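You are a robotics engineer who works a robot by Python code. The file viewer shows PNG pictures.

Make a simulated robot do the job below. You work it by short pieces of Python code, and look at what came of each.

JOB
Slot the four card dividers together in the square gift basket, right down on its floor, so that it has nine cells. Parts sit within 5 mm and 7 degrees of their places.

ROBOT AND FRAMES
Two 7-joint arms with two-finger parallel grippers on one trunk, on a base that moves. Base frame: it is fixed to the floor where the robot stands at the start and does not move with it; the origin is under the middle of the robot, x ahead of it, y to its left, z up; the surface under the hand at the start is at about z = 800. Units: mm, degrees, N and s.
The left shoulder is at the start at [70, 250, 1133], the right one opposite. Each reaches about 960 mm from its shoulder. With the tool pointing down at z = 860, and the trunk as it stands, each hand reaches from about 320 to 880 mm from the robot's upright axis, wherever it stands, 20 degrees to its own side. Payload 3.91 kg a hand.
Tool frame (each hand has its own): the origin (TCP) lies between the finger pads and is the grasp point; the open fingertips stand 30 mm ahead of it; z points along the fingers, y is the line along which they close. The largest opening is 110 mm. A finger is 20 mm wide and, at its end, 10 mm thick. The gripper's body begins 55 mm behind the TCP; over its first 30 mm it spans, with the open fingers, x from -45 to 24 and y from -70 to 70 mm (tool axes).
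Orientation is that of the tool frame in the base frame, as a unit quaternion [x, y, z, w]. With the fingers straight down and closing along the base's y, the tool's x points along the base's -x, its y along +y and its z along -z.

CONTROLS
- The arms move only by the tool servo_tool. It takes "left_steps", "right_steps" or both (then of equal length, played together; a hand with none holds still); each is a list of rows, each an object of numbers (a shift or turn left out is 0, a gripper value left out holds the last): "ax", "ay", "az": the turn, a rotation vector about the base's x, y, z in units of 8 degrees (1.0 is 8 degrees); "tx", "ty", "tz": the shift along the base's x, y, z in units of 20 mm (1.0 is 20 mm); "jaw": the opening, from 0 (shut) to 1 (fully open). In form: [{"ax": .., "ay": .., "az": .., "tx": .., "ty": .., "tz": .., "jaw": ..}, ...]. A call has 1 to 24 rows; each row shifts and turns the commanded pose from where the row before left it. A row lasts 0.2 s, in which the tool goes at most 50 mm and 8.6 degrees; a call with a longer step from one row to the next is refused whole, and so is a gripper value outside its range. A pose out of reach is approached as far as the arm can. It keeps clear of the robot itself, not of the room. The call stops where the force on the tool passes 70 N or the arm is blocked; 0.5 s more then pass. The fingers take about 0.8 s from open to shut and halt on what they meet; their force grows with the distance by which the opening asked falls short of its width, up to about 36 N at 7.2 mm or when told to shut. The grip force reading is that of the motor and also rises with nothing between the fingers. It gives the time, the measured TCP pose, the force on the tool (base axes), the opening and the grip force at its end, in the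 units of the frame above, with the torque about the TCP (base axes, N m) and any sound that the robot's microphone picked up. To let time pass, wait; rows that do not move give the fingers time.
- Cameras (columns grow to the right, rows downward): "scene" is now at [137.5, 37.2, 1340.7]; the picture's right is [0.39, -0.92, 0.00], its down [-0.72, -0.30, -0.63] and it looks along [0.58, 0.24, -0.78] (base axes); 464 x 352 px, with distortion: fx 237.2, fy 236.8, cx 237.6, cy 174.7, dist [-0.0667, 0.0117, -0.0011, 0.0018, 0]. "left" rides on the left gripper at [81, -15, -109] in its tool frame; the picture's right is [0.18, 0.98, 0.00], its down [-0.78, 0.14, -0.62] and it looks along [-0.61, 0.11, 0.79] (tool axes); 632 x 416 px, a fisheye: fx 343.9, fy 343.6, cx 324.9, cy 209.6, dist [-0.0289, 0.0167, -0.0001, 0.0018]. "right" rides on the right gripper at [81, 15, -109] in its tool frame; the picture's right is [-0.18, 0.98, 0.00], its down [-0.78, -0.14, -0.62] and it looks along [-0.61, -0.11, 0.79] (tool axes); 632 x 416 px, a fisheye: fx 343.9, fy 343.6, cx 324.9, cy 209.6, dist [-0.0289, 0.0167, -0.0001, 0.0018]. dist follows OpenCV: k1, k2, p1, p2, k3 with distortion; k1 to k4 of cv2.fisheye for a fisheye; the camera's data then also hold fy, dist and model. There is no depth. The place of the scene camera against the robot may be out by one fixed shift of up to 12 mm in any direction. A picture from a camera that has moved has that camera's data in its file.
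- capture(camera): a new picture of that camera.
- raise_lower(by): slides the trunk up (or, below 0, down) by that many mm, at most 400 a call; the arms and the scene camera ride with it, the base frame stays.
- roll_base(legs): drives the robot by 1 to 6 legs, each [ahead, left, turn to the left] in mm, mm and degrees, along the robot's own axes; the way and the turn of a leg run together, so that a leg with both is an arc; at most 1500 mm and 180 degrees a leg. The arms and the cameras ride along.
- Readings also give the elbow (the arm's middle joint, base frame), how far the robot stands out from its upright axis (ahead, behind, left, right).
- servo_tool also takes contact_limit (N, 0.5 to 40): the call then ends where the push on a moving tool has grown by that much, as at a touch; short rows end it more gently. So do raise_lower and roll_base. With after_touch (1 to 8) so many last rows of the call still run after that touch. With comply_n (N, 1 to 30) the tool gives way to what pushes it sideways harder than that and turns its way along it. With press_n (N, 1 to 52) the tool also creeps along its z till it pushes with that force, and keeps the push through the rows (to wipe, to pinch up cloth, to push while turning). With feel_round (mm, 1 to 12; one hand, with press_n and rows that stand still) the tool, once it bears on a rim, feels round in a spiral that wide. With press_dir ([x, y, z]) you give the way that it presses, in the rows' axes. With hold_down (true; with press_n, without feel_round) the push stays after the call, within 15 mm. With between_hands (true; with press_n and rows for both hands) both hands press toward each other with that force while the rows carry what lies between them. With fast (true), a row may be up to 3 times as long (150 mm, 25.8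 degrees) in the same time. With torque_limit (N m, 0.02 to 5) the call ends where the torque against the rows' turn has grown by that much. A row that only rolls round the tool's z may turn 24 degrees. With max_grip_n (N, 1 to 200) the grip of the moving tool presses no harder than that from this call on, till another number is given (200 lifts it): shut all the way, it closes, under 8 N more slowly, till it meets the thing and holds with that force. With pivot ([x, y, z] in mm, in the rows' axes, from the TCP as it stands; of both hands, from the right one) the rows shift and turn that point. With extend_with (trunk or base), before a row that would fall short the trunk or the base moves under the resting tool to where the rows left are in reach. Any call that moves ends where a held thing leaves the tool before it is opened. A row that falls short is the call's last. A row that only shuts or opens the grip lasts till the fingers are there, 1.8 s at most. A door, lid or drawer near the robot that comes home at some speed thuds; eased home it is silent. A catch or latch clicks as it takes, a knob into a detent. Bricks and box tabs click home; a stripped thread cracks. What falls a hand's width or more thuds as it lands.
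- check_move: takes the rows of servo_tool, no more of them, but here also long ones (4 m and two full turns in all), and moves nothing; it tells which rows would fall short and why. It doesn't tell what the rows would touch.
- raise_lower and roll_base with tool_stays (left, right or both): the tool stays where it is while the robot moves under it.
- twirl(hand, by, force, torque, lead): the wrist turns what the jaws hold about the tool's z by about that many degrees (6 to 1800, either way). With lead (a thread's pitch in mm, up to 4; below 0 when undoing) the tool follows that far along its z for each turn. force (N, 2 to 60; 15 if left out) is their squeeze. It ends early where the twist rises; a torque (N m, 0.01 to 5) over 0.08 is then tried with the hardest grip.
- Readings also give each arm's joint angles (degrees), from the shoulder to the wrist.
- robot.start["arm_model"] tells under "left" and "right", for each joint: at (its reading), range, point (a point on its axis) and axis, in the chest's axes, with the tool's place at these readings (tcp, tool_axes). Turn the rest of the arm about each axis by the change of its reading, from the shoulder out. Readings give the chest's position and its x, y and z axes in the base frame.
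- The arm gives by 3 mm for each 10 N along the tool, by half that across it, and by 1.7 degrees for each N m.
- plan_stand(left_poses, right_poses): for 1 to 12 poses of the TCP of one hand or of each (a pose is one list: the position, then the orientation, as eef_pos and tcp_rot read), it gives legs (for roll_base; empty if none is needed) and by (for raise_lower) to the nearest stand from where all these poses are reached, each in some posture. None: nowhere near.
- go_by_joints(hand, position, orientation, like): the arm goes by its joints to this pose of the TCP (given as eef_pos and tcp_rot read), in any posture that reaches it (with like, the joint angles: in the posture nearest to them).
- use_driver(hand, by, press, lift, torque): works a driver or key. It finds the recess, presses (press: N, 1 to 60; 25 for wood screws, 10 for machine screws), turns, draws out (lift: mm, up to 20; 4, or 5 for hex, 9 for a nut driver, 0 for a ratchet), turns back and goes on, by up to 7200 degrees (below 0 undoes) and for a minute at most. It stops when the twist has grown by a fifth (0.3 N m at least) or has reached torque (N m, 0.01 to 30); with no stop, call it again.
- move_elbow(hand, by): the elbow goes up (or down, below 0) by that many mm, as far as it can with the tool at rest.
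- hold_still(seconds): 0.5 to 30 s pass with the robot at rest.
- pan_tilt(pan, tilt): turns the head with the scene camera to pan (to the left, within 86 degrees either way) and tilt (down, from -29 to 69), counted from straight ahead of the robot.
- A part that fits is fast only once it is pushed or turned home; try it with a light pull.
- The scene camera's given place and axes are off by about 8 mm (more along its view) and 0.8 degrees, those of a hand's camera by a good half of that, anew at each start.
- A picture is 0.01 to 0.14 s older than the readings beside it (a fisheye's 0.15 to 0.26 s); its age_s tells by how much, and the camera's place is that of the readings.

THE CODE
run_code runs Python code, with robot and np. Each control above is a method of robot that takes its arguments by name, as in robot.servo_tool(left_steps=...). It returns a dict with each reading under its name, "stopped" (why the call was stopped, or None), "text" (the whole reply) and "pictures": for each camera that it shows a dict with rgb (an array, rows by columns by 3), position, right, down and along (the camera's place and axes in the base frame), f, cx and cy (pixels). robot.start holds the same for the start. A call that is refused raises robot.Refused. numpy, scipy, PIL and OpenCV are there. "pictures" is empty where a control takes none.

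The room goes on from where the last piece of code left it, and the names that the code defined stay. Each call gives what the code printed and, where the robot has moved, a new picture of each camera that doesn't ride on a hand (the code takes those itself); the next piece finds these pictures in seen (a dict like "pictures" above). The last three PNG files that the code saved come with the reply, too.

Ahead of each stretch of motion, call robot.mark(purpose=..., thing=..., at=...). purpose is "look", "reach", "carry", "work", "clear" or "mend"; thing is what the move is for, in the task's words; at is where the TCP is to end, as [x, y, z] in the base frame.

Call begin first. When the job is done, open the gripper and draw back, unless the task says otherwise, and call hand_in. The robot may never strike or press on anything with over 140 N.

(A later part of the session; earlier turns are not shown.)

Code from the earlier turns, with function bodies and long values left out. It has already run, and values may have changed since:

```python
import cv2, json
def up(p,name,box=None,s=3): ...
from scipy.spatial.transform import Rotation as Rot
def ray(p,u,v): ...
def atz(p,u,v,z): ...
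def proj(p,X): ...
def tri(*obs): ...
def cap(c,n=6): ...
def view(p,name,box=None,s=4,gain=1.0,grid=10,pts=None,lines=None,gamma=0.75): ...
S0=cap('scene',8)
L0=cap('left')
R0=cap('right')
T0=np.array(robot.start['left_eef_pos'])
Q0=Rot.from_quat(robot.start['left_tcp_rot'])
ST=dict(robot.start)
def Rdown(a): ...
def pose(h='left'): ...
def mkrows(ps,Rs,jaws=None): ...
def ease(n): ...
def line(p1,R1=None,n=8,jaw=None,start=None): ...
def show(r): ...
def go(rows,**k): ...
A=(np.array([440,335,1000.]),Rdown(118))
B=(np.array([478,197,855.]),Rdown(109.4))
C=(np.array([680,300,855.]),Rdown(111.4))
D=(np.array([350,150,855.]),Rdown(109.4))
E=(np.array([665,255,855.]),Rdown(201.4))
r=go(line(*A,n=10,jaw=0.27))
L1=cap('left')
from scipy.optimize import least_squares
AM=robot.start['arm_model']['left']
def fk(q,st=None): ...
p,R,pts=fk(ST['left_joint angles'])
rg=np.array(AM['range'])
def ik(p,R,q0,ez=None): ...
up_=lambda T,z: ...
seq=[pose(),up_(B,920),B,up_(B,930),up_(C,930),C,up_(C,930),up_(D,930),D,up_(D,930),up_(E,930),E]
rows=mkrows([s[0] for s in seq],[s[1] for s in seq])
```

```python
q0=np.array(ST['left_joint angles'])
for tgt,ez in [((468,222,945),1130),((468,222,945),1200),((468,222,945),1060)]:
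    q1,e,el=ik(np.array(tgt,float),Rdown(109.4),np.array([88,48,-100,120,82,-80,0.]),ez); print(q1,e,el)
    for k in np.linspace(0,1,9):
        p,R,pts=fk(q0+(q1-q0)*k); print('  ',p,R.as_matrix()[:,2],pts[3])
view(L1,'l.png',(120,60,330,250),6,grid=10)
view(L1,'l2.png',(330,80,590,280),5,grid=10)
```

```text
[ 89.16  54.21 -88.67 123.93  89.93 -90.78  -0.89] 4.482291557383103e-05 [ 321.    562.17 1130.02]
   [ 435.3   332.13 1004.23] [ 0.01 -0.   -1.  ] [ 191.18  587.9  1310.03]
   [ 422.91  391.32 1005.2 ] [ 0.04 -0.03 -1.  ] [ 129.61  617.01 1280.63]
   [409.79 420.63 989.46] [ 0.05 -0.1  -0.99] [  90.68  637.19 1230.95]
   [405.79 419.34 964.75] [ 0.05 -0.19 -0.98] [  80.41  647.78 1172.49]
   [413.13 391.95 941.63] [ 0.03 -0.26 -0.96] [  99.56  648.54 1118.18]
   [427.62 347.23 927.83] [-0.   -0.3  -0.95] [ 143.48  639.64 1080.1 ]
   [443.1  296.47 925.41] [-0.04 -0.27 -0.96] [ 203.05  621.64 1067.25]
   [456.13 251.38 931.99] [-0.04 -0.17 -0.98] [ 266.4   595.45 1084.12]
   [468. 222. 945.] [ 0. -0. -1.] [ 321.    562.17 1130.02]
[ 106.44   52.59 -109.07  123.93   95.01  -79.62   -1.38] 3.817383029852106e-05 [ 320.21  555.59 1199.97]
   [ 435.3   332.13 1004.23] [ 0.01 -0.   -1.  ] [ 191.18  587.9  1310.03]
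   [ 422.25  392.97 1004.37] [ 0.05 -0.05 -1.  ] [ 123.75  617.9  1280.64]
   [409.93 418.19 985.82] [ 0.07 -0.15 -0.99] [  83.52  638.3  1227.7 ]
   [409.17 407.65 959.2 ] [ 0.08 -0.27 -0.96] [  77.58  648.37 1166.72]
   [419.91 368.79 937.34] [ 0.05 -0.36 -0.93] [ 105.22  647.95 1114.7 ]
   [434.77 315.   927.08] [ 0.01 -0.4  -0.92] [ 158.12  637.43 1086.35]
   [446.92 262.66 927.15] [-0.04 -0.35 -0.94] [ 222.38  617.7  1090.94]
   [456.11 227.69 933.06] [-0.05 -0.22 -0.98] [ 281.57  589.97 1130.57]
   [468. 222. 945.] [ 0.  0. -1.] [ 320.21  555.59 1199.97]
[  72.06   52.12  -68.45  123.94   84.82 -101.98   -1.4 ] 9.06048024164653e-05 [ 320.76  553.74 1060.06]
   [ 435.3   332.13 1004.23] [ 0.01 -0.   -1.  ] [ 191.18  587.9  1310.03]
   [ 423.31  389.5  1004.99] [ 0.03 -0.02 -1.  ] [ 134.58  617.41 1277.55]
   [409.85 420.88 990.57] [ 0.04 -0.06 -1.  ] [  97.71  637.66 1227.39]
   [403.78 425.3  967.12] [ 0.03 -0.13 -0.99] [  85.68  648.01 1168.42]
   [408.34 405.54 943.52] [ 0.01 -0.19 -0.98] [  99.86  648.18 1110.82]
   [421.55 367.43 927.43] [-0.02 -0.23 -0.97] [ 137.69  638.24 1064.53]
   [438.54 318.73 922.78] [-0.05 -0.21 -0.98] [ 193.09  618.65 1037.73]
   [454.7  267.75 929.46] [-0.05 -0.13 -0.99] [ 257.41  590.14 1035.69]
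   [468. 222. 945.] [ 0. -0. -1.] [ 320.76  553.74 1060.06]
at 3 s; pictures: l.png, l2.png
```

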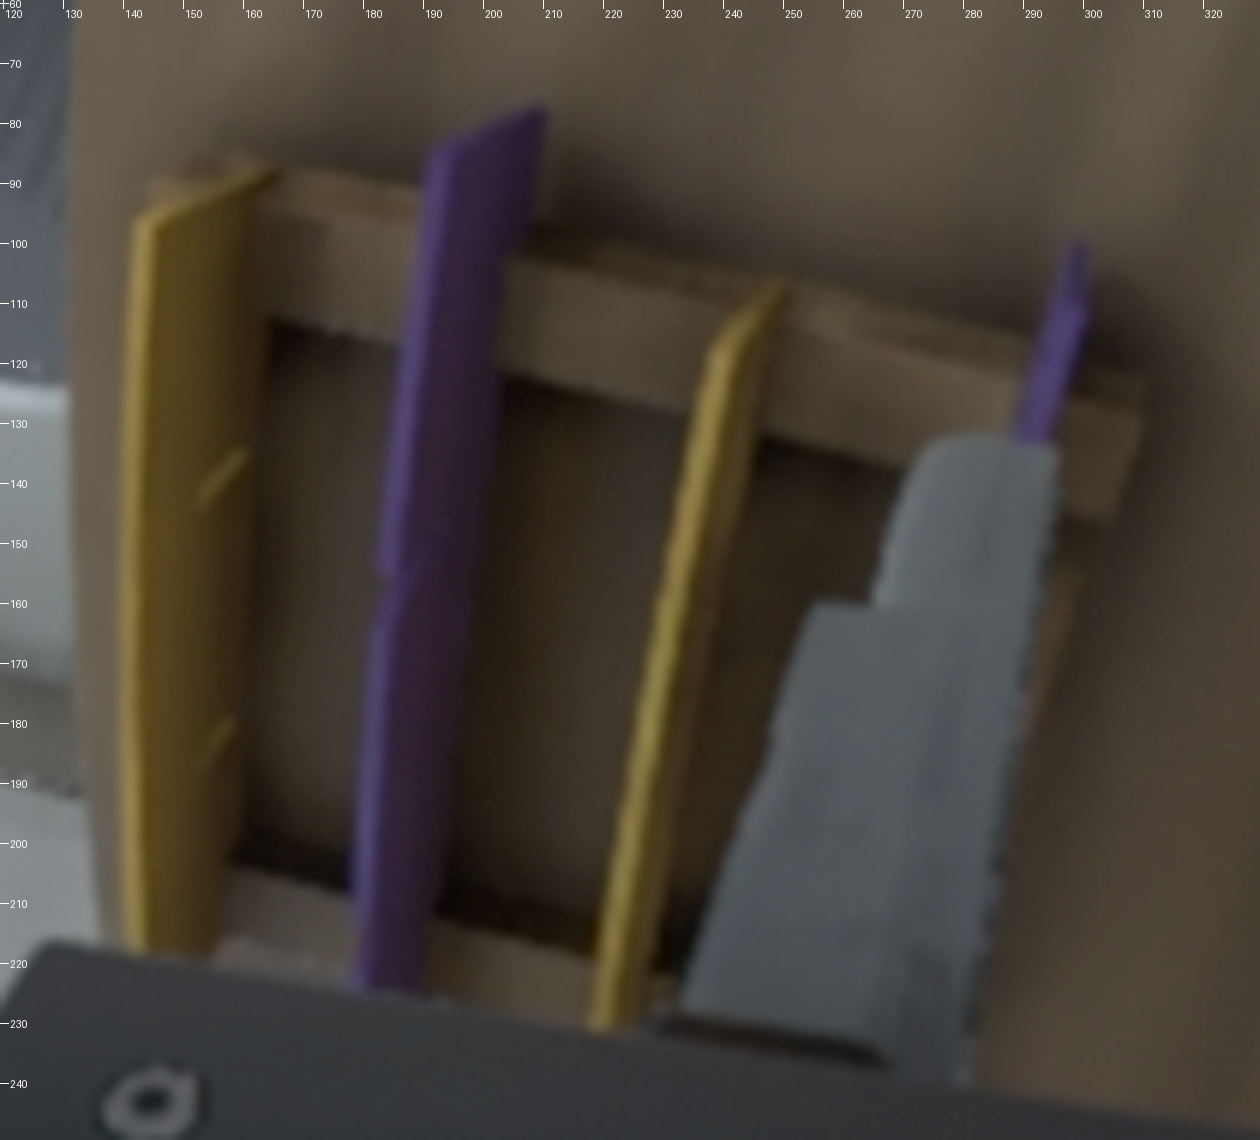

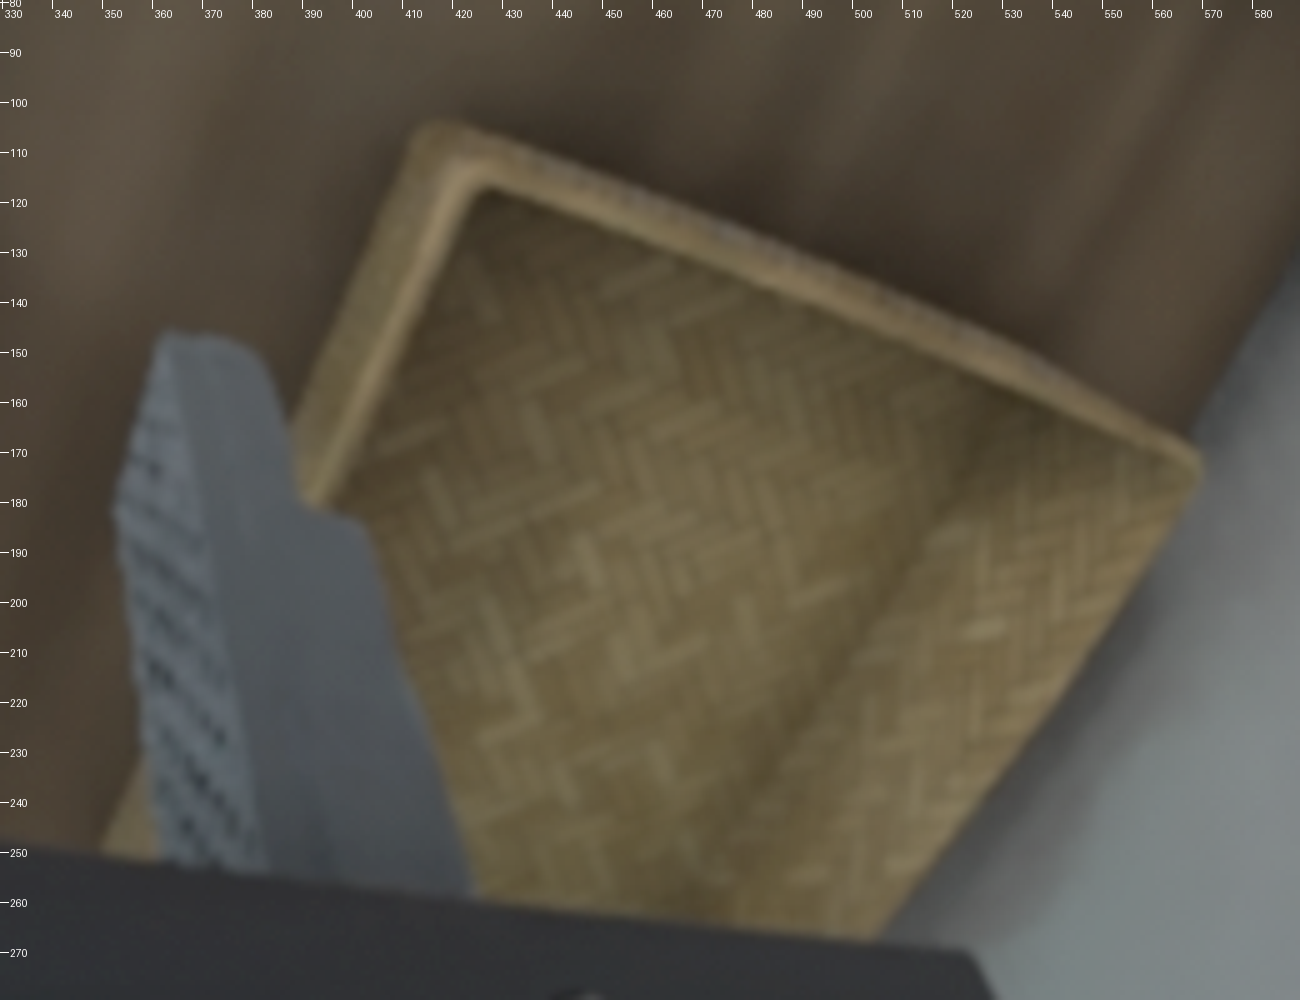

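```python
tgt=np.array([462,246,985.])
q1,e,el=ik(tgt,Rdown(109.4),np.array([88,48,-100,120,82,-80,0.]),1150); print(q1,e,el)
r=robot.go_by_joints(hand='left',position=tgt.tolist(),orientation=Rdown(109.4).as_quat().tolist(),like=q1.tolist()); ST.update(r); show(r); print(r['text'])
L2=cap('left'); L2['tcp']=pose()
view(L2,'l.png',None,2,grid=20)
print(L2['position'],pose()[1].inv().apply(L2['position']-pose()[0]))
seq=[pose(),up_(B,920),B,up_(B,930),up_(C,930),C,up_(C,930),up_(D,930),D,up_(D,930),up_(E,930),E]
print(robot.check_move(left_steps=mkrows([s[0] for s in seq],[s[1] for s in seq]))['text'])
```

```text
[ 93.98  58.   -87.48 124.75  95.08 -93.61  -3.65] 5.728766771971253e-05 [ 299.2   577.99 1150.01]
stop None | t 8.5 pos [462.5 247.1 985.3] head 109.38 zaxis(deg) [-0.19  0.13] F [-0.2, 0.0, -0.3] M [-0.02, -0.01, -0.01] w 30.3 gf 0.0
clock: 8.5
left_eef_pos: [462.5, 247.1, 985.3]
left_tcp_rot: [0.578, 0.816, 0.0, -0.002]
left_contact_force: [-0.2, 0.0, -0.3]
left_moment: [-0.02, -0.01, -0.01]
left_gripper_width: 30.3
left_finger_force: 0.0
left_joint angles: [91.3, 57.9, -84.2, 125.1, 94.5, -95.3, -3.2]
left_elbow: [299.6, 578.1, 1143.3]
right_eef_pos: [539.9, -25.4, 1065.2]
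right_tcp_rot: [0.001, 1.0, -0.001, -0.001]
right_contact_force: [-0.6, -0.3, -0.6]
right_moment: [0.01, 0.01, -0.01]
right_gripper_width: 110.0
right_finger_force: 0.1
right_joint angles: [84.6, 17.7, -64.5, 99.0, -91.7, 114.4, -100.2]
right_elbow: [454.7, -355.8, 1108.4]
trunk travel left (down, up): [-568.0, 372.0]
robot x, y, heading: [1.7, -0.8, -0.3]
stands out: [586.0, 290.0, 650.0, 428.0]
chest position: [3.7, 1.2, 1134.9]
chest axes: [[1.0, 0.0, -0.0039], [0.0, 1.0, -0.0009], [0.0039, 0.0009, 1.0]]
head pan, tilt: [22.9, 51.0]
[ 423.7  318.5 1094.7] [  80.59  -13.16 -109.11]
every row is in reach
at 9 s; pictures: scene, l.png
```

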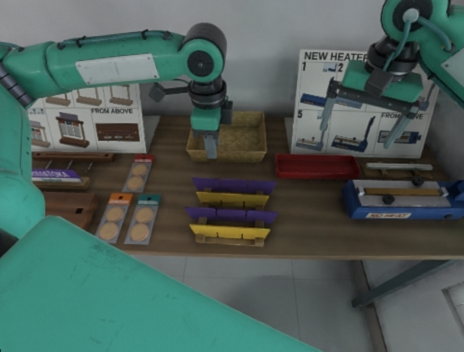

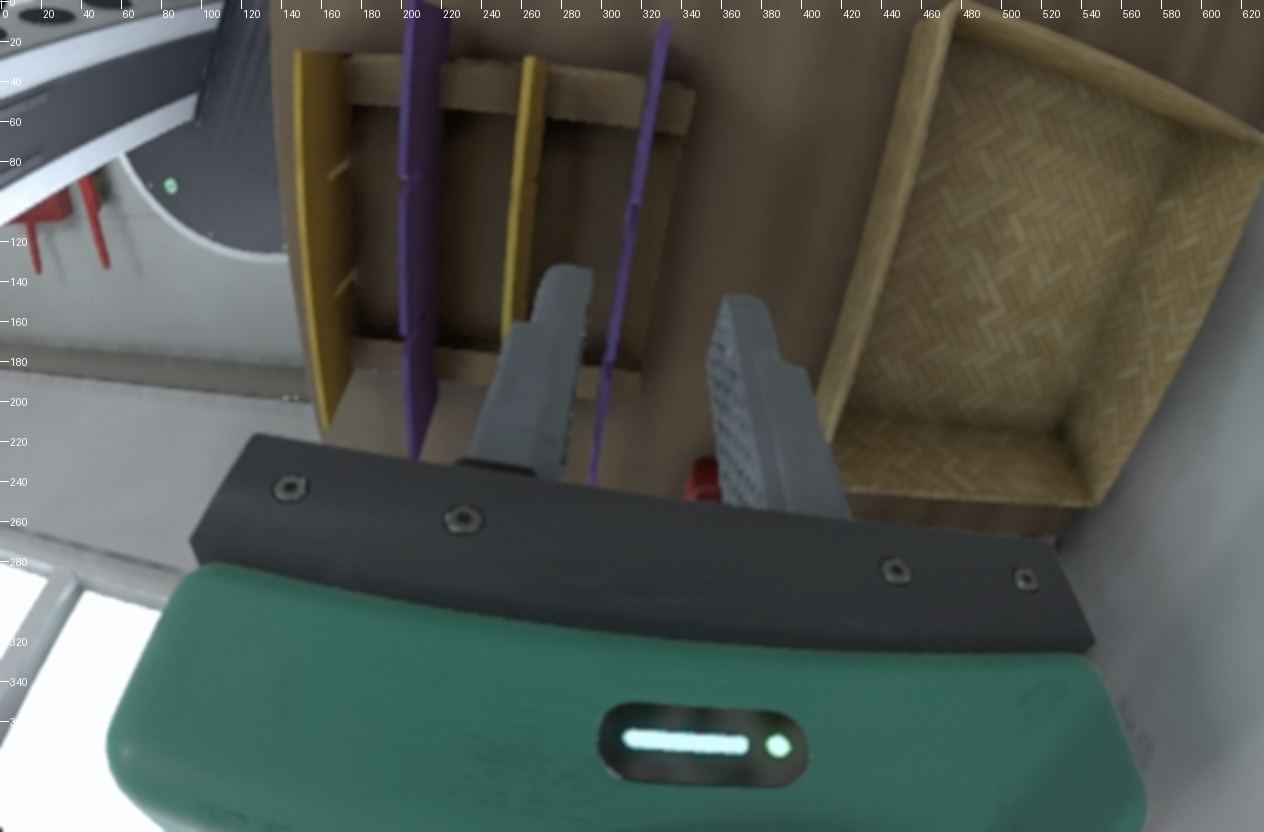

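```python
for L,T in [(L0,(T0,Q0)),(L1,L1['tcp']),(L2,L2['tcp'])]:
    print(T[1].inv().apply(L['position']-T[0]), np.round(T[1].inv().apply(np.array([L['right'],L['down'],L['along']])),4).tolist())
L0['tcp']=(T0,Q0)
view(L2,'l.png',(130,0,360,130),6,grid=10)
view(L2,'l1.png',(130,120,360,250),6,grid=10)
view(L2,'l2.png',(392,0,632,270),5,grid=10)
```

```text
[  79.65  -14.44 -111.74] [[0.1779, 0.9841, 0.0004], [-0.7747, 0.1402, -0.6168], [-0.6069, 0.1094, 0.7872]]
[  81.46  -14.19 -111.48] [[0.1777, 0.9841, -0.0005], [-0.7768, 0.1398, -0.6141], [-0.6041, 0.1095, 0.7893]]
[  80.59  -13.16 -109.11] [[0.1772, 0.9842, 0.0014], [-0.7737, 0.1401, -0.6179], [-0.6084, 0.1085, 0.7863]]
at 9 s; pictures: l.png, l1.png, l2.png
```

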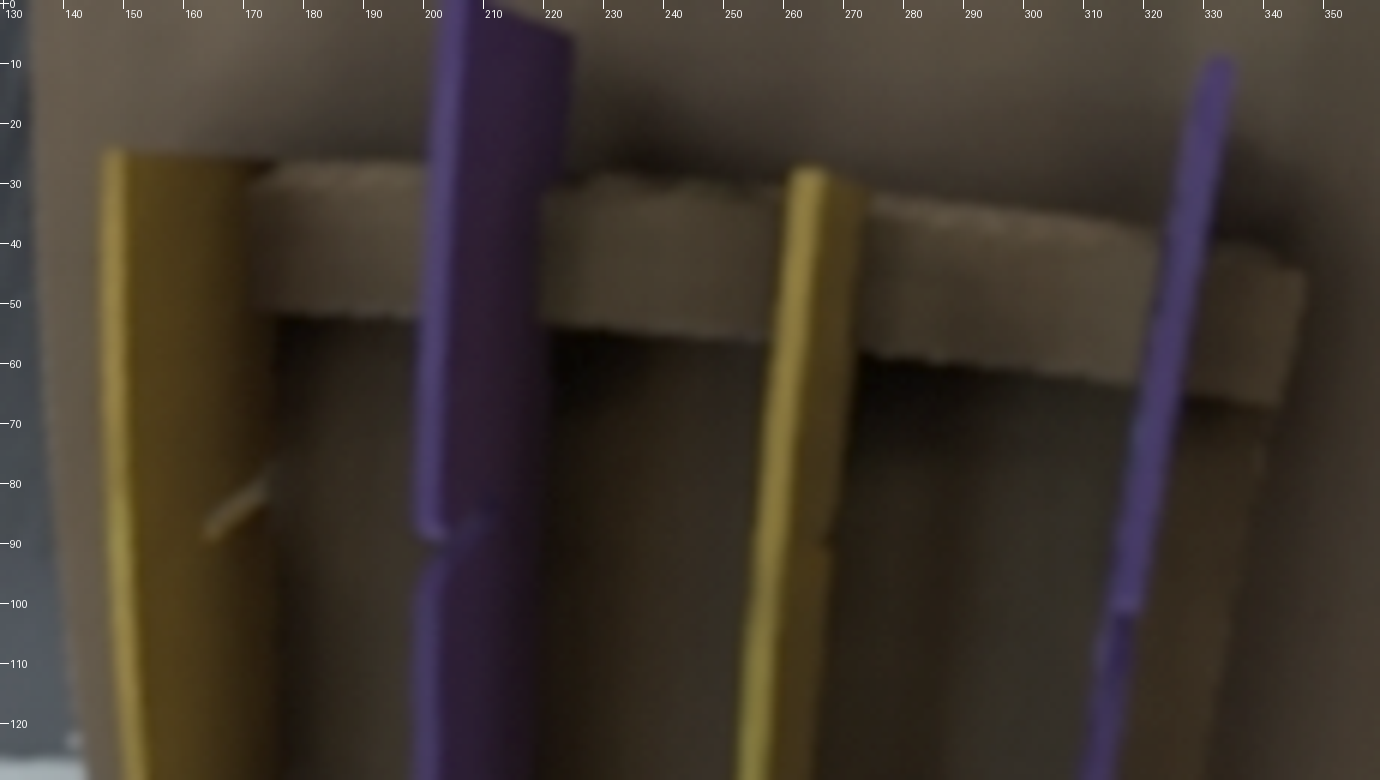

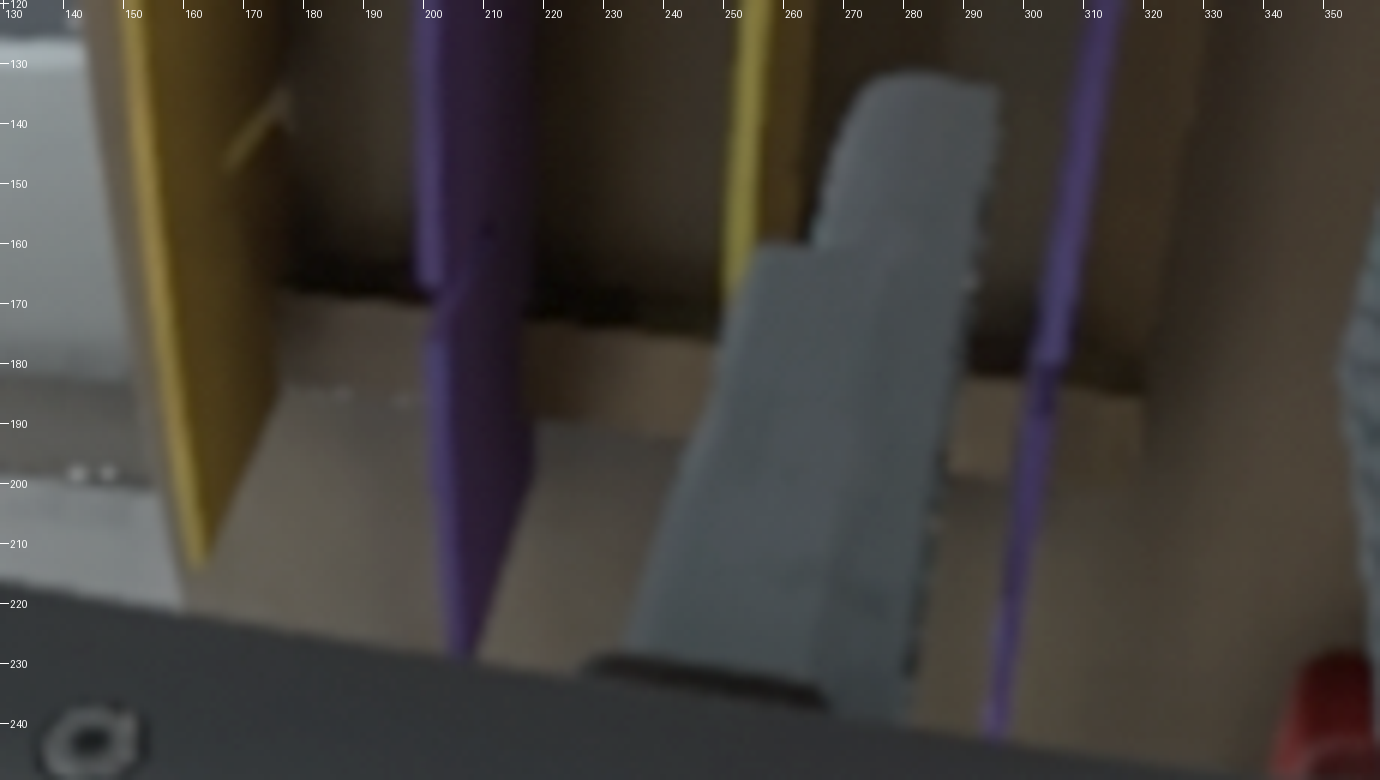

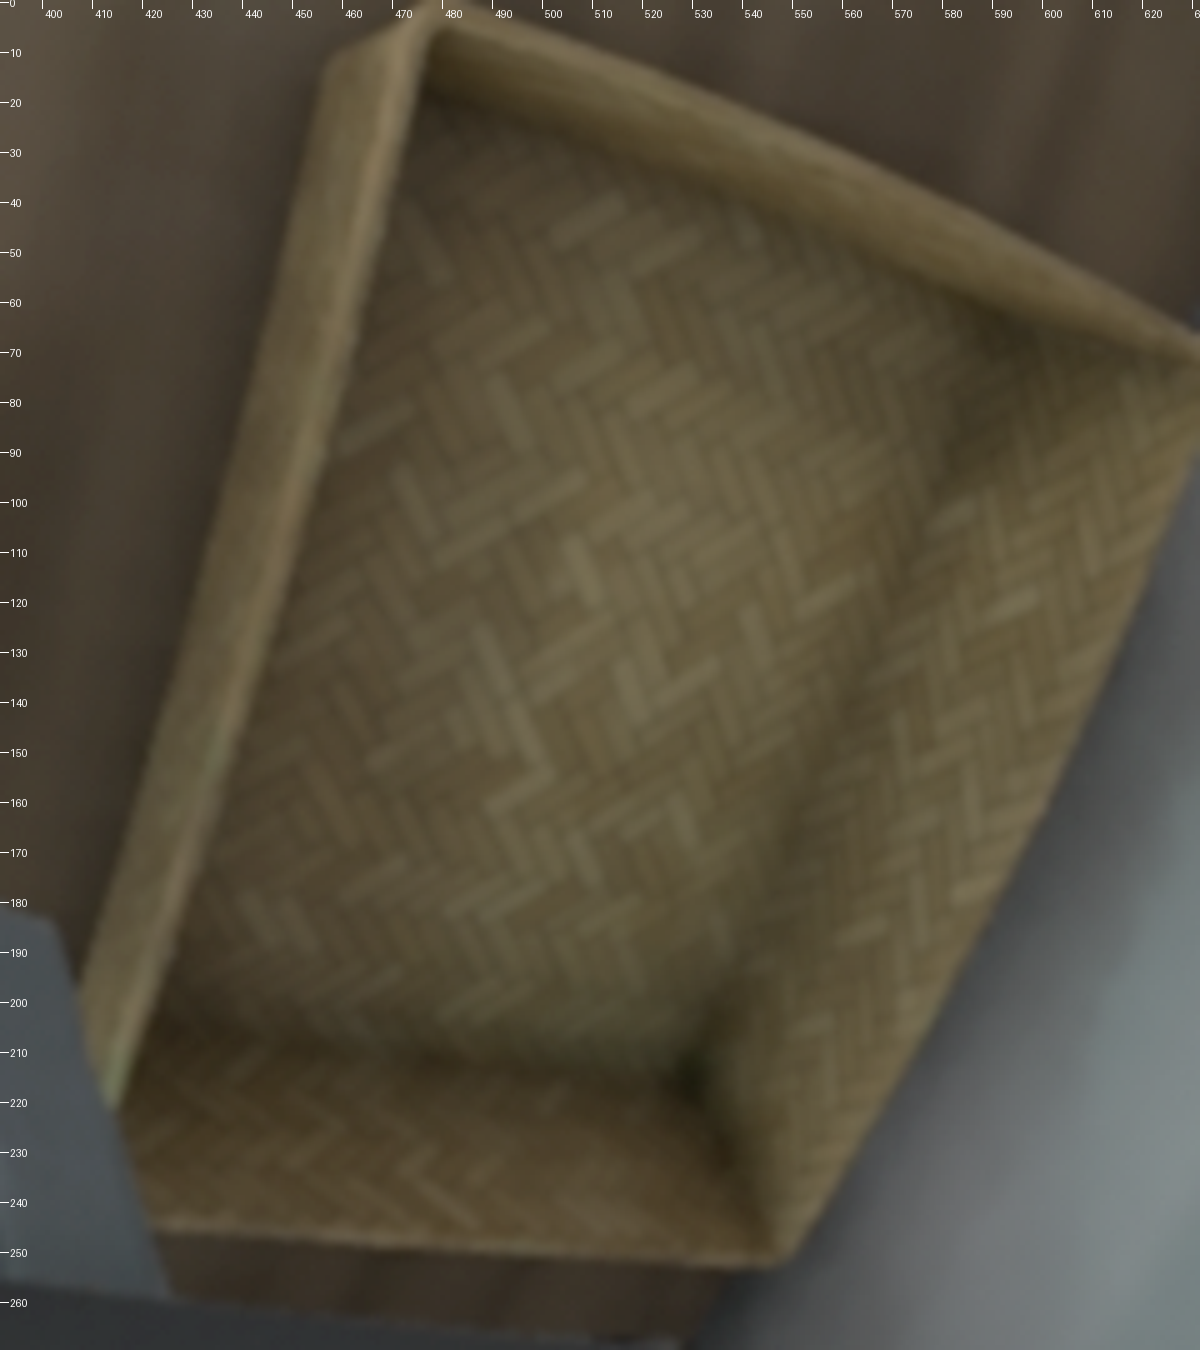

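```python
V={'S0':S0,'L0':L0,'L1':L1,'L2':L2,'R0':R0}
MOUNT_P=np.array([81,-15,-109.]); 
_M=np.array([[0.1778,0.9841,0],[-0.7756,0.1401,-0.6155],[-0.6057,0.1094,0.7881]]).T
MOUNT_R=Rot.from_matrix(_M)
def camR(p): return Rot.from_matrix(np.stack([p['right'],p['down'],p['along']],1))
def tool_from_cam(p):
    R=camR(p)*MOUNT_R.inv(); return p['position']-R.apply(MOUNT_P),R
par={}; pri={}
def add(n,v,s=None):
    par[n]=np.atleast_1d(np.array(v,float))
    if s is not None: pri[n]=(par[n].copy(),np.ones(len(par[n]))*np.array(s,float))
add('mL',np.zeros(6),[3,3,3,.35,.35,.35]);add('mR',np.zeros(6),[3,3,3,.35,.35,.35]);add('mS',np.zeros(6),[8,8,8,.6,.6,.6])
for k in ('L0','L1','L2'): add('d'+k,np.zeros(6),[.3,.3,.3,.05,.05,.05])
add('Y1',[352,153,109.4,0],[50,50,10,1.5]);add('P1',[394,168,109.4,0],[50,50,10,1.5]);add('Y2',[437,183,109.4,0],[50,50,10,1.5]);add('P2',[479,198,109.4,0],[50,50,10,1.5])
add('zt',848,20);add('H',46,10);add('dP',[111,104,35.5],10);add('dY',[91,84,29],10);add('t',4,0.3)
add('B',[650,292,21.4],50);add('Bd',[94,116,852,86,106,800,4],[20,20,20,20,20,10,2])
add('ftip',[7,30],[3,0.5])
SRC='cam'
def toolpose(k,q):
    p=V[k]; t,R=tool_from_cam(p) if SRC=='cam' else p['tcp']
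    d=q.get('d'+k,np.zeros(6)); return t+d[:3],Rot.from_rotvec(np.radians(d[3:]))*R
def corr(k,q=None):
    q=q or par; p=dict(V[k]); m=q['m'+k[0]]
    if k[0]=='L':
        t,R=toolpose(k,q); pos=t+R.apply(MOUNT_P+m[:3]); Rc=R*Rot.from_rotvec(np.radians(m[3:]))*MOUNT_R; p['tool']=(t,R)
    else:
        pos=p['position']+m[:3]; Rc=Rot.from_rotvec(np.radians(m[3:]))*camR(p)
    M=Rc.as_matrix(); p.update(position=pos,right=M[:,0],down=M[:,1],along=M[:,2]); return p
def cardpt(q,n,s,dz,w=0):
    x,y,a,l=q[n][:4]; e=np.array([np.cos(np.radians(a)),np.sin(np.radians(a)),0]); f=np.array([e[1],-e[0],0])
    zt=q[n][4] if len(q[n])>4 else q['zt'][0]
    return np.array([x,y,zt-dz])+e*s+f*(w*q['t'][0]/2-dz*np.radians(l))
def cp(n,what,w=0):
    def f(q,c=None):
        d=q['d'+n[0]];H=q['H'][0];sg=1 if what[1]=='L' else -1
        s,dz={'T':(d[0],0),'B':(d[1],H),'S':(d[2],0),'M':(d[2],H/2),'U':(d[2],H)}[what[0]]
        return cardpt(q,n,sg*s,dz,w)
    return f
def bk(q,a,b,z):
    x,y,h=q['B'];c,s=np.cos(np.radians(h)),np.sin(np.radians(h)); return np.array([x+a*c-b*s,y+a*s+b*c,z])
def bp(sa,sb,lev):
    def f(q,c=None):
        d=q['Bd']
        if lev=='o': return bk(q,sa*d[0],sb*d[1],d[2])
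        if lev=='i': return bk(q,sa*(d[0]-d[6]),sb*(d[1]-d[6]),d[2])
        if lev=='m': return bk(q,sa*(d[0]-d[6]/2),sb*(d[1]-d[6]/2),d[2])
        if lev=='b': return bk(q,sa*d[3],sb*d[4],d[5])
    return f
def fp(sx,y): return lambda q,c: c['tool'][0]+c['tool'][1].apply([sx*q['ftip'][0],y,q['ftip'][1]])
OBS=[]; EOBS=[]
def ob(k,f,u,v,s=0.6): OBS.append((k,f,u,v,s))
def eb(k,f1,f2,pts,s=0.6): EOBS.append((k,f1,f2,np.array(pts,float),s))
for k,n,wh,w,u,v in [('L2','Y1','TL',0,148.7,24.5),('L2','Y1','TR',0,162.5,214.5),('L2','Y2','TL',0,264.5,27.3),('L2','P2','TL',0,332.8,9),('L2','P2','SL',0,316,107),('L2','P2','SR',0,303.5,184.7),('L2','P1','BL',1,225.3,5.7),('L2','P1','BR',1,218.7,197),('L2','Y1','BR',1,176.5,185.3),('L2','Y1','ML',1,164,88.7),('L2','Y1','MR',1,167.5,147.5),
 ('L1','Y1','TL',0,143.7,96.2),('L1','P1','TL',0,192.8,84.5),('L1','Y2','TL',0,239.8,117),('L1','P2','TL',0,298.3,110.3),('L1','P2','BL',0,299.3,99.5),('L1','P1','BL',0,209.5,77),('L1','Y2','BL',0,249.8,106.3),('L1','Y1','BL',0,164.8,88),
 ('L0','P2','TR',0,46,127.7),('L0','P2','TL',0,172.5,78.2),('L0','P2','BL',0,182.2,66.8),('L0','Y2','TR',0,41,94.2),('L0','Y2','BL',0,158,38.8),('L0','P1','TR',0,21.2,69.5),('L0','Y1','TR',0,18.5,33.8),
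 ('S0','P2','TL',0,191,176.7),('S0','P2','SL',0,219.8,178.3),('S0','P2','SR',0,247,179.6),('S0','P2','TR',0,276.7,181),('S0','Y2','TL',0,195.5,191.2),('S0','Y2','TR',0,269.3,194.9),('S0','P1','TL',0,184.2,206.5),('S0','P1','SL',0,216,208.2),('S0','P1','SR',0,246,209.9),('S0','P1','TR',0,278.2,211.7),('S0','Y1','TL',0,189,223.9),('S0','Y1','TR',0,270.2,228.4),('S0','Y1','ML',-1,217.2,231.4),('S0','Y1','MR',-1,242,232.8),('S0','Y2','ML',-1,220.7,199.2),('S0','Y2','MR',-1,243.8,200.5),
 ('R0','P2','TR',0,452.5,21),('R0','P2','BR',0,442.5,10)]: ob(k,cp(n,wh,w),u,v,0.4 if k=='S0' else 0.7)
ob('L2',fp(1,-15.15),295.8,134,1); ob('L2',fp(1,15.15),362.3,145.5,1)
ob('L0',fp(1,-55.15),212,123,1); ob('L0',fp(1,55.15),438,162,1.5)
N=lambda l:(bp(-1,1,l),bp(-1,-1,l)); F=lambda l:(bp(1,1,l),bp(1,-1,l)); LL=lambda l:(bp(-1,1,l),bp(1,1,l)); RR=lambda l:(bp(-1,-1,l),bp(1,-1,l))
def cv_(box,s,pts): return [(x/s+box[0]-.5,y/s+box[1]-.5) for x,y in pts]
b=(392,0)
eb('L2',*N('i'),cv_(b,5,[(430,45),(325,470),(222,775),(122,1100)]))
eb('L2',*N('b'),cv_(b,5,[(322,85),(225,480),(85,970)]))
eb('L2',*F('o'),cv_(b,5,[(1198,460),(1040,825),(800,1250)]))
eb('L2',*LL('o'),cv_(b,5,[(490,5),(850,155),(1195,335)]))
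eb('L2',*RR('o'),cv_(b,5,[(160,1231),(480,1253),(770,1269)]))
b=(330,80)
eb('L1',*LL('i'),cv_(b,5,[(500,190),(840,321),(1000,392)]))
eb('L1',*N('i'),cv_(b,5,[(478,200),(335,500)]))
eb('L1',*N('b'),cv_(b,5,[(408,150),(295,420)]))
eb('L1',*LL('b'),cv_(b,5,[(470,126),(800,259)]))
eb('L1',*F('o'),cv_(b,5,[(1200,490),(1050,715),(880,930)]))
eb('L0',*LL('m'),cv_((0,0),4,[(905,615),(975,780),(1045,935)]));eb('L0',*LL('b'),cv_((0,0),4,[(935,570),(1075,925)]))
eb('L0',*N('m'),cv_((0,0),4,[(380,742),(560,686),(870,598)]));eb('L0',*RR('o'),cv_((0,0),4,[(357,765),(405,845)]))
b=(175,100)
eb('S0',*N('m'),cv_(b,8,[(120,401),(420,406),(710,411)]),.4);eb('S0',*F('o'),cv_(b,8,[(180,85),(690,91)]),.4)
eb('S0',*LL('o'),cv_(b,8,[(155,110),(93,380)]),.4);eb('S0',*RR('o'),cv_(b,8,[(715,110),(738,390)]),.4);eb('S0',*N('b'),cv_(b,8,[(200,490),(660,497)]),.6)
b=(420,0)
eb('R0',*N('i'),cv_(b,5,[(470,512),(760,362),(1000,240)]));eb('R0',*RR('i'),cv_(b,5,[(457,540),(555,880)]));eb('R0',*F('o'),cv_(b,5,[(690,1040),(1055,825)]));eb('R0',*N('b'),cv_(b,5,[(410,432),(950,165)]))
def camdirs(p,pts):
    K=np.array([[p['f'],0,p['cx']],[0,p['fy'],p['cy']],[0,0,1.]]); pt=np.array(pts,float).reshape(-1,1,2)
    n=(cv2.fisheye.undistortPoints if p['model']=='fisheye' else cv2.undistortPoints)(pt,K,np.array(p['dist'],float))[:,0]
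    d=np.c_[n,np.ones(len(n))]; return d/np.linalg.norm(d,axis=1)[:,None]
def solve(free=None,verbose=True):
    names=free or list(par); x0=np.concatenate([par[n] for n in names])
    dirs=[camdirs(V[e[0]],e[3]) for e in EOBS]; ks={o[0] for o in OBS}|{e[0] for e in EOBS}
    def un(x):
        q=dict(par);i=0
        for n in names: q[n]=x[i:i+len(par[n])];i+=len(par[n])
        return q
    def res(x,parts=False):
        q=un(x); C={k:corr(k,q) for k in ks}
        r1=[(proj(C[k],f(q,C[k]))[0]-(u,v))/s for k,f,u,v,s in OBS]; r2=[]
        for (k,f1,f2,pts,s),d in zip(EOBS,dirs):
            c=C[k]; n=np.cross(f1(q,c)-c['position'],f2(q,c)-c['position']); n/=np.linalg.norm(n)
            r2.append(d@np.array([c['right']@n,c['down']@n,c['along']@n])*c['f']/s)
        r3=[(q[n]-pri[n][0])/pri[n][1] for n in names if n in pri]
        if parts: return r1,r2,r3
        return np.concatenate(r1+r2+r3)
    s=least_squares(res,x0,loss='soft_l1',f_scale=2,x_scale='jac',max_nfev=30); q=un(s.x); sd=un(np.sqrt(np.diag(np.linalg.pinv(s.jac.T@s.jac))))
    r1,r2,r3=res(s.x,True)
    par.update({n:q[n].copy() for n in names}); print('cost',round(s.cost,1),len(s.fun))
    if verbose:
        for n in names: print(n,par[n],'+-',sd[n])
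        for o,r in zip(OBS,r1):
            if np.abs(r).max()>2: print(' pt',o[0],o[2:4],r*o[4])
        for o,r in zip(EOBS,r2):
            if np.abs(r).max()>2: print(' edge',o[0],o[3][0],r*o[4])
SRC='tcp';solve();SRC='cam';solve()
```

```text
cost 56.1 227
mL [-1.16  0.99 -3.5   0.36  0.31 -0.31] +- [1.09 0.52 1.14 0.11 0.17 0.19]
mR [ 4.96 -0.32 -1.74  0.08 -0.17 -0.18] +- [1.83 2.1  2.26 0.25 0.27 0.24]
mS [-3.72  2.42 -7.23  0.17 -0.32  1.18] +- [2.51 2.99 3.13 0.27 0.26 0.23]
dL0 [ 0.08 -0.09  0.13 -0.02 -0.    0.01] +- [0.29 0.3  0.3  0.05 0.05 0.05]
dL1 [ 0.07  0.18 -0.12  0.01  0.    0.02] +- [0.26 0.28 0.28 0.05 0.05 0.05]
dL2 [-0.19 -0.08  0.01  0.   -0.01 -0.02] +- [0.28 0.28 0.27 0.05 0.05 0.05]
Y1 [347.25 154.82 110.47   1.13] +- [0.69 1.13 0.29 0.8 ]
P1 [388.38 171.05 110.52  -0.04] +- [0.68 1.1  0.27 0.66]
Y2 [430.48 186.97 110.41   0.13] +- [0.69 1.1  0.34 0.69]
P2 [472.63 202.88 110.5    1.3 ] +- [0.66 1.07 0.25 0.63]
zt [855.27] +- [1.7]
H [49.87] +- [1.02]
dP [109.8  100.54  35.13] +- [0.53 0.61 0.39]
dY [90.5  81.33 29.09] +- [0.49 0.79 0.38]
t [4.] +- [0.29]
B [643.45 301.37  22.8 ] +- [1.41 1.3  0.21]
Bd [ 96.92 116.55 855.44  84.92 104.29 800.93   6.24] +- [0.85 0.66 1.88 1.3  1.13 3.19 0.66]
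ftip [11.81 30.02] +- [1.   0.49]
 pt L2 (218.7, 197) [-0.11  1.41]
 pt L2 (176.5, 185.3) [ 2.5  -5.98]
 edge L2 [477.5   8.5] [-0.18 -0.74  1.48 -0.44]
cost 62.3 227
mL [-2.04  0.55 -3.58  0.16  0.58 -0.36] +- [1.14 0.51 1.14 0.11 0.17 0.2 ]
mR [ 6.   -2.89 -0.99  0.03 -0.38 -0.28] +- [2.   2.28 2.25 0.25 0.29 0.25]
mS [-6.2   0.35 -5.89  0.13 -0.52  1.17] +- [2.59 3.03 3.16 0.27 0.27 0.23]
dL0 [-0.06  0.01  0.08 -0.01  0.01 -0.01] +- [0.29 0.3  0.3  0.05 0.05 0.05]
dL1 [ 0.46 -0.1  -0.25 -0.02 -0.01  0.03] +- [0.33 0.27 0.31 0.05 0.05 0.05]
dL2 [-0.42  0.12  0.17  0.02  0.   -0.02] +- [0.35 0.28 0.29 0.05 0.05 0.05]
Y1 [348.49 153.47 110.62   1.24] +- [0.74 1.19 0.31 0.82]
P1 [389.81 169.81 110.68  -0.27] +- [0.72 1.16 0.28 0.67]
Y2 [432.53 185.87 110.54   0.11] +- [0.74 1.16 0.35 0.71]
P2 [475.1  201.95 110.56   1.21] +- [0.71 1.13 0.26 0.63]
zt [853.1] +- [1.74]
H [50.52] +- [1.06]
dP [110.8  101.62  35.42] +- [0.56 0.64 0.4 ]
dY [91.31 82.35 29.33] +- [0.51 0.79 0.39]
t [4.05] +- [0.29]
B [648.24 301.65  22.75] +- [1.49 1.37 0.22]
Bd [ 98.28 117.66 853.47  86.59 106.09 799.3    6.08] +- [0.88 0.69 1.94 1.34 1.14 3.25 0.67]
ftip [11.68 30.05] +- [1.02 0.49]
 pt L2 (218.7, 197) [-0.03  1.53]
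 pt L2 (176.5, 185.3) [ 2.39 -5.74]
 edge L2 [477.5   8.5] [-0.06 -0.65  1.54 -0.41]
at 9 s; pictures: none, as the robot has not moved
```

```python
OBS[:]=[o for o in OBS if not (o[0]=='L2' and o[2]==176.5)]
SRC='tcp';solve(verbose=False)
robot.mark(purpose='reach',thing='first purple card divider',at=[473,203,858])
r=go(line([473.3,202.7,900],Rdown(110.5),n=6)); print(r['left_joint angles'],r['left_elbow'])
def shot(k,n=6):
    p=cap('left',n); p['tcp']=pose(); p['q']=ST['left_joint angles']; V[k]=p; add('d'+k,np.zeros(6),[.3,.3,.3,.05,.05,.05])
    t,R=tool_from_cam(p); print(k,'cam-implied tool minus reading',t-p['tcp'][0],np.degrees((R*p['tcp'][1].inv()).as_rotvec())); return p
def outline(n,w=0): return [cp(n,x,w)(par) for x in ('TL','TR','BR','BL','TL')]
def rim(l): return [bp(a,b,l)(par) for a,b in ((1,1),(1,-1),(-1,-1),(-1,1),(1,1))]
shot('L3')
view(corr('L3'),'l.png',None,2,grid=20,lines=[outline(n,1) for n in ('Y1','P1','Y2','P2')]+[rim('o'),rim('i')])
view(corr('L3'),'l1.png',(130,0,400,250),5,grid=10,pts=proj(corr('L3'),[cp(n,x)(par) for n in ('P1','P2') for x in ('SL','SR')]))
```

```text
cost 34.3 225
stop None | t 10.1 pos [473.3 200.7 899. ] head 110.36 zaxis(deg) [-0.09  0.07] F [0.0, -0.6, -0.2] M [0.01, 0.02, 0.01] w 30.3 gf 0.1
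[84.0, 50.6, -90.0, 123.0, 83.9, -88.2, 2.9] [340.5, 544.3, 1104.6]
L3 cam-implied tool minus reading [0.71 0.8  1.44] [-0.05 -0.05  0.12]
at 10 s; pictures: scene, l.png, l1.png
```

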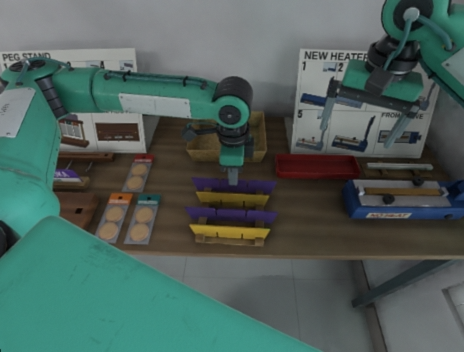

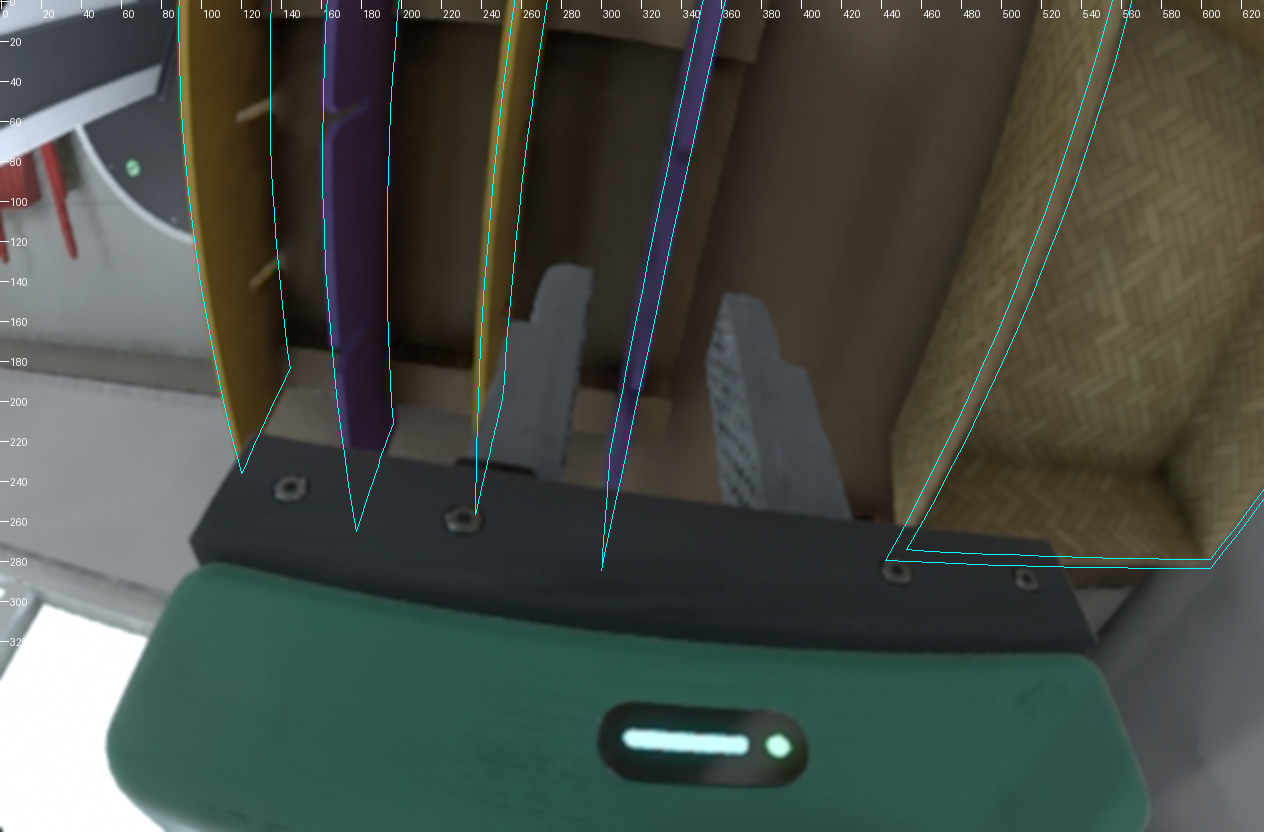

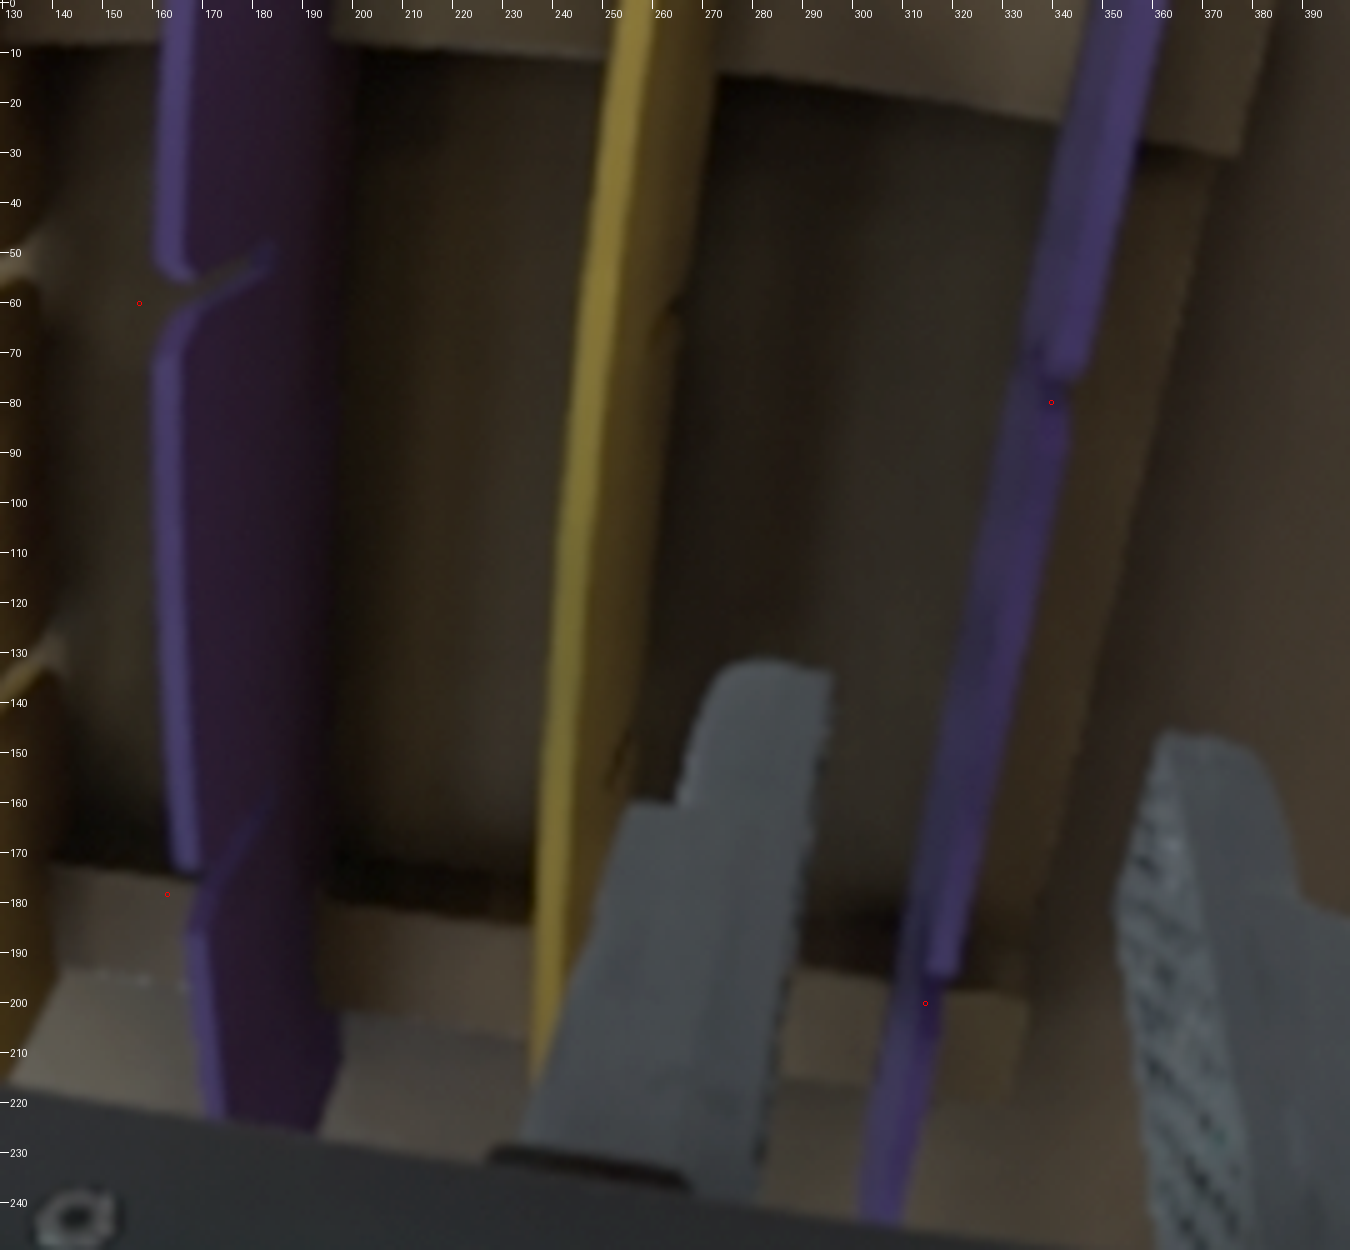

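```python
add('t',3,0.3)
b=(130,0)
ce=lambda n,l,w:(cp(n,l+'L',w),cp(n,l+'R',w))
ob('L3',cp('P1','SL'),163,61); ob('L3',cp('P1','SR'),167.7,179.7); ob('L3',cp('P2','SL'),342.3,80.3,1); ob('L3',cp('P2','SR'),316.3,201.3,1)
eb('L3',*ce('P2','T',1),cv_(b,5,[(1163,10),(1092,330),(1050,540),(962,940),(903,1215)]))
eb('L3',*ce('P2','B',-1),cv_(b,5,[(1055,150),(980,530),(905,920)]))
eb('L3',*ce('P1','T',-1),cv_(b,5,[(163,10),(153,240),(152,400),(168,840),(202,1110)]))
eb('L3',*ce('P1','T',1),cv_(b,5,[(195,10),(185,240),(182,400),(196,840),(224,1110)]))
eb('L3',*ce('Y2','T',-1),cv_(b,5,[(616,10),(581,300),(553,600),(531,1060)]))
eb('L3',*ce('Y2','T',1),cv_(b,5,[(653,10),(615,300),(585,600),(563,900)]))
ob('L3',cp('Y1','ML',1),118.5,58.5,1);ob('L3',cp('Y1','MR',1),125,143.5,1)
SRC='cam';solve();SRC='tcp';solve()
view(corr('L3'),'l1.png',(422,0,632,310),4,grid=10)
```

```text
cost 51.1 269
mL [-2.28  0.31 -3.65  0.12  0.62 -0.49] +- [1.01 0.45 1.13 0.1  0.14 0.17]
mR [ 6.79 -3.72 -1.29 -0.01 -0.49 -0.17] +- [1.99 2.15 2.24 0.25 0.31 0.24]
mS [-6.09 -0.73 -4.82  0.04 -0.51  1.31] +- [2.48 2.89 3.01 0.27 0.26 0.21]
dL0 [-0.07  0.02  0.09 -0.01  0.01 -0.  ] +- [0.29 0.3  0.3  0.05 0.05 0.05]
dL1 [ 0.59 -0.04 -0.38 -0.01 -0.02  0.04] +- [0.34 0.26 0.34 0.05 0.05 0.05]
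dL2 [-0.24  0.09  0.13  0.02 -0.01 -0.02] +- [0.26 0.25 0.27 0.05 0.05 0.05]
Y1 [348.91 152.77 111.     0.76] +- [0.59 1.01 0.28 0.8 ]
P1 [391.15 169.12 110.82   0.82] +- [0.48 0.99 0.22 0.56]
Y2 [433.29 185.52 110.83  -0.  ] +- [0.46 1.01 0.22 0.61]
P2 [475.79 201.43 110.85   0.27] +- [0.55 0.97 0.19 0.31]
zt [851.95] +- [1.53]
H [52.86] +- [0.86]
dP [111.26 101.66  36.03] +- [0.47 0.51 0.28]
dY [91.53 81.04 29.63] +- [0.44 0.69 0.33]
t [3.27] +- [0.14]
B [649.53 302.01  22.88] +- [1.29 1.21 0.19]
Bd [ 98.8  118.15 852.37  87.08 106.53 798.32   6.2 ] +- [0.81 0.61 1.76 1.33 1.12 3.13 0.66]
ftip [11.56 30.04] +- [0.97 0.49]
dL3 [-0.17 -0.05  0.12  0.    0.01 -0.01] +- [0.27 0.27 0.29 0.05 0.05 0.05]
 pt L0 (172.5, 78.2) [-0.13 -1.78]
 edge L2 [477.5   8.5] [ 0.01 -0.57  1.64 -0.3 ]
cost 48.7 269
mL [-1.13  0.46 -3.54  0.26  0.37 -0.58] +- [0.99 0.46 1.12 0.1  0.14 0.18]
mR [ 5.98 -1.96 -1.59 -0.   -0.35 -0.02] +- [1.88 2.03 2.22 0.24 0.29 0.23]
mS [-4.18 -0.21 -6.25  0.11 -0.37  1.43] +- [2.46 2.88 3.01 0.27 0.26 0.21]
dL0 [ 0.03 -0.05  0.16 -0.03 -0.    0.01] +- [0.29 0.3  0.31 0.05 0.05 0.05]
dL1 [ 0.18  0.29 -0.27  0.02 -0.01  0.03] +- [0.26 0.29 0.31 0.05 0.05 0.05]
dL2 [ 0.16 -0.21 -0.11 -0.01 -0.03 -0.03] +- [0.25 0.26 0.27 0.05 0.05 0.05]
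Y1 [347.98 153.53 110.98   0.57] +- [0.61 0.99 0.28 0.78]
P1 [390.25 169.94 110.74   1.24] +- [0.51 0.98 0.22 0.57]
Y2 [431.86 186.37 110.81   0.12] +- [0.49 0.99 0.23 0.61]
P2 [473.85 202.1  110.86   0.42] +- [0.57 0.95 0.2  0.31]
zt [852.91] +- [1.52]
H [52.24] +- [0.84]
dP [110.6  100.95  35.72] +- [0.47 0.51 0.28]
dY [91.   80.24 29.44] +- [0.44 0.69 0.33]
t [3.23] +- [0.14]
B [645.93 302.32  23.04] +- [1.28 1.2  0.19]
Bd [ 98.09 117.55 853.25  85.82 105.09 798.73   6.54] +- [0.8  0.61 1.74 1.3  1.12 3.1  0.66]
ftip [12.   30.02] +- [0.96 0.49]
dL3 [-0.52  0.    0.24  0.01  0.03 -0.  ] +- [0.34 0.27 0.31 0.05 0.05 0.05]
 pt L0 (172.5, 78.2) [-0.2  -1.46]
 edge L2 [477.5   8.5] [-0.09 -0.65  1.56 -0.37]
at 10 s; pictures: l1.png
```

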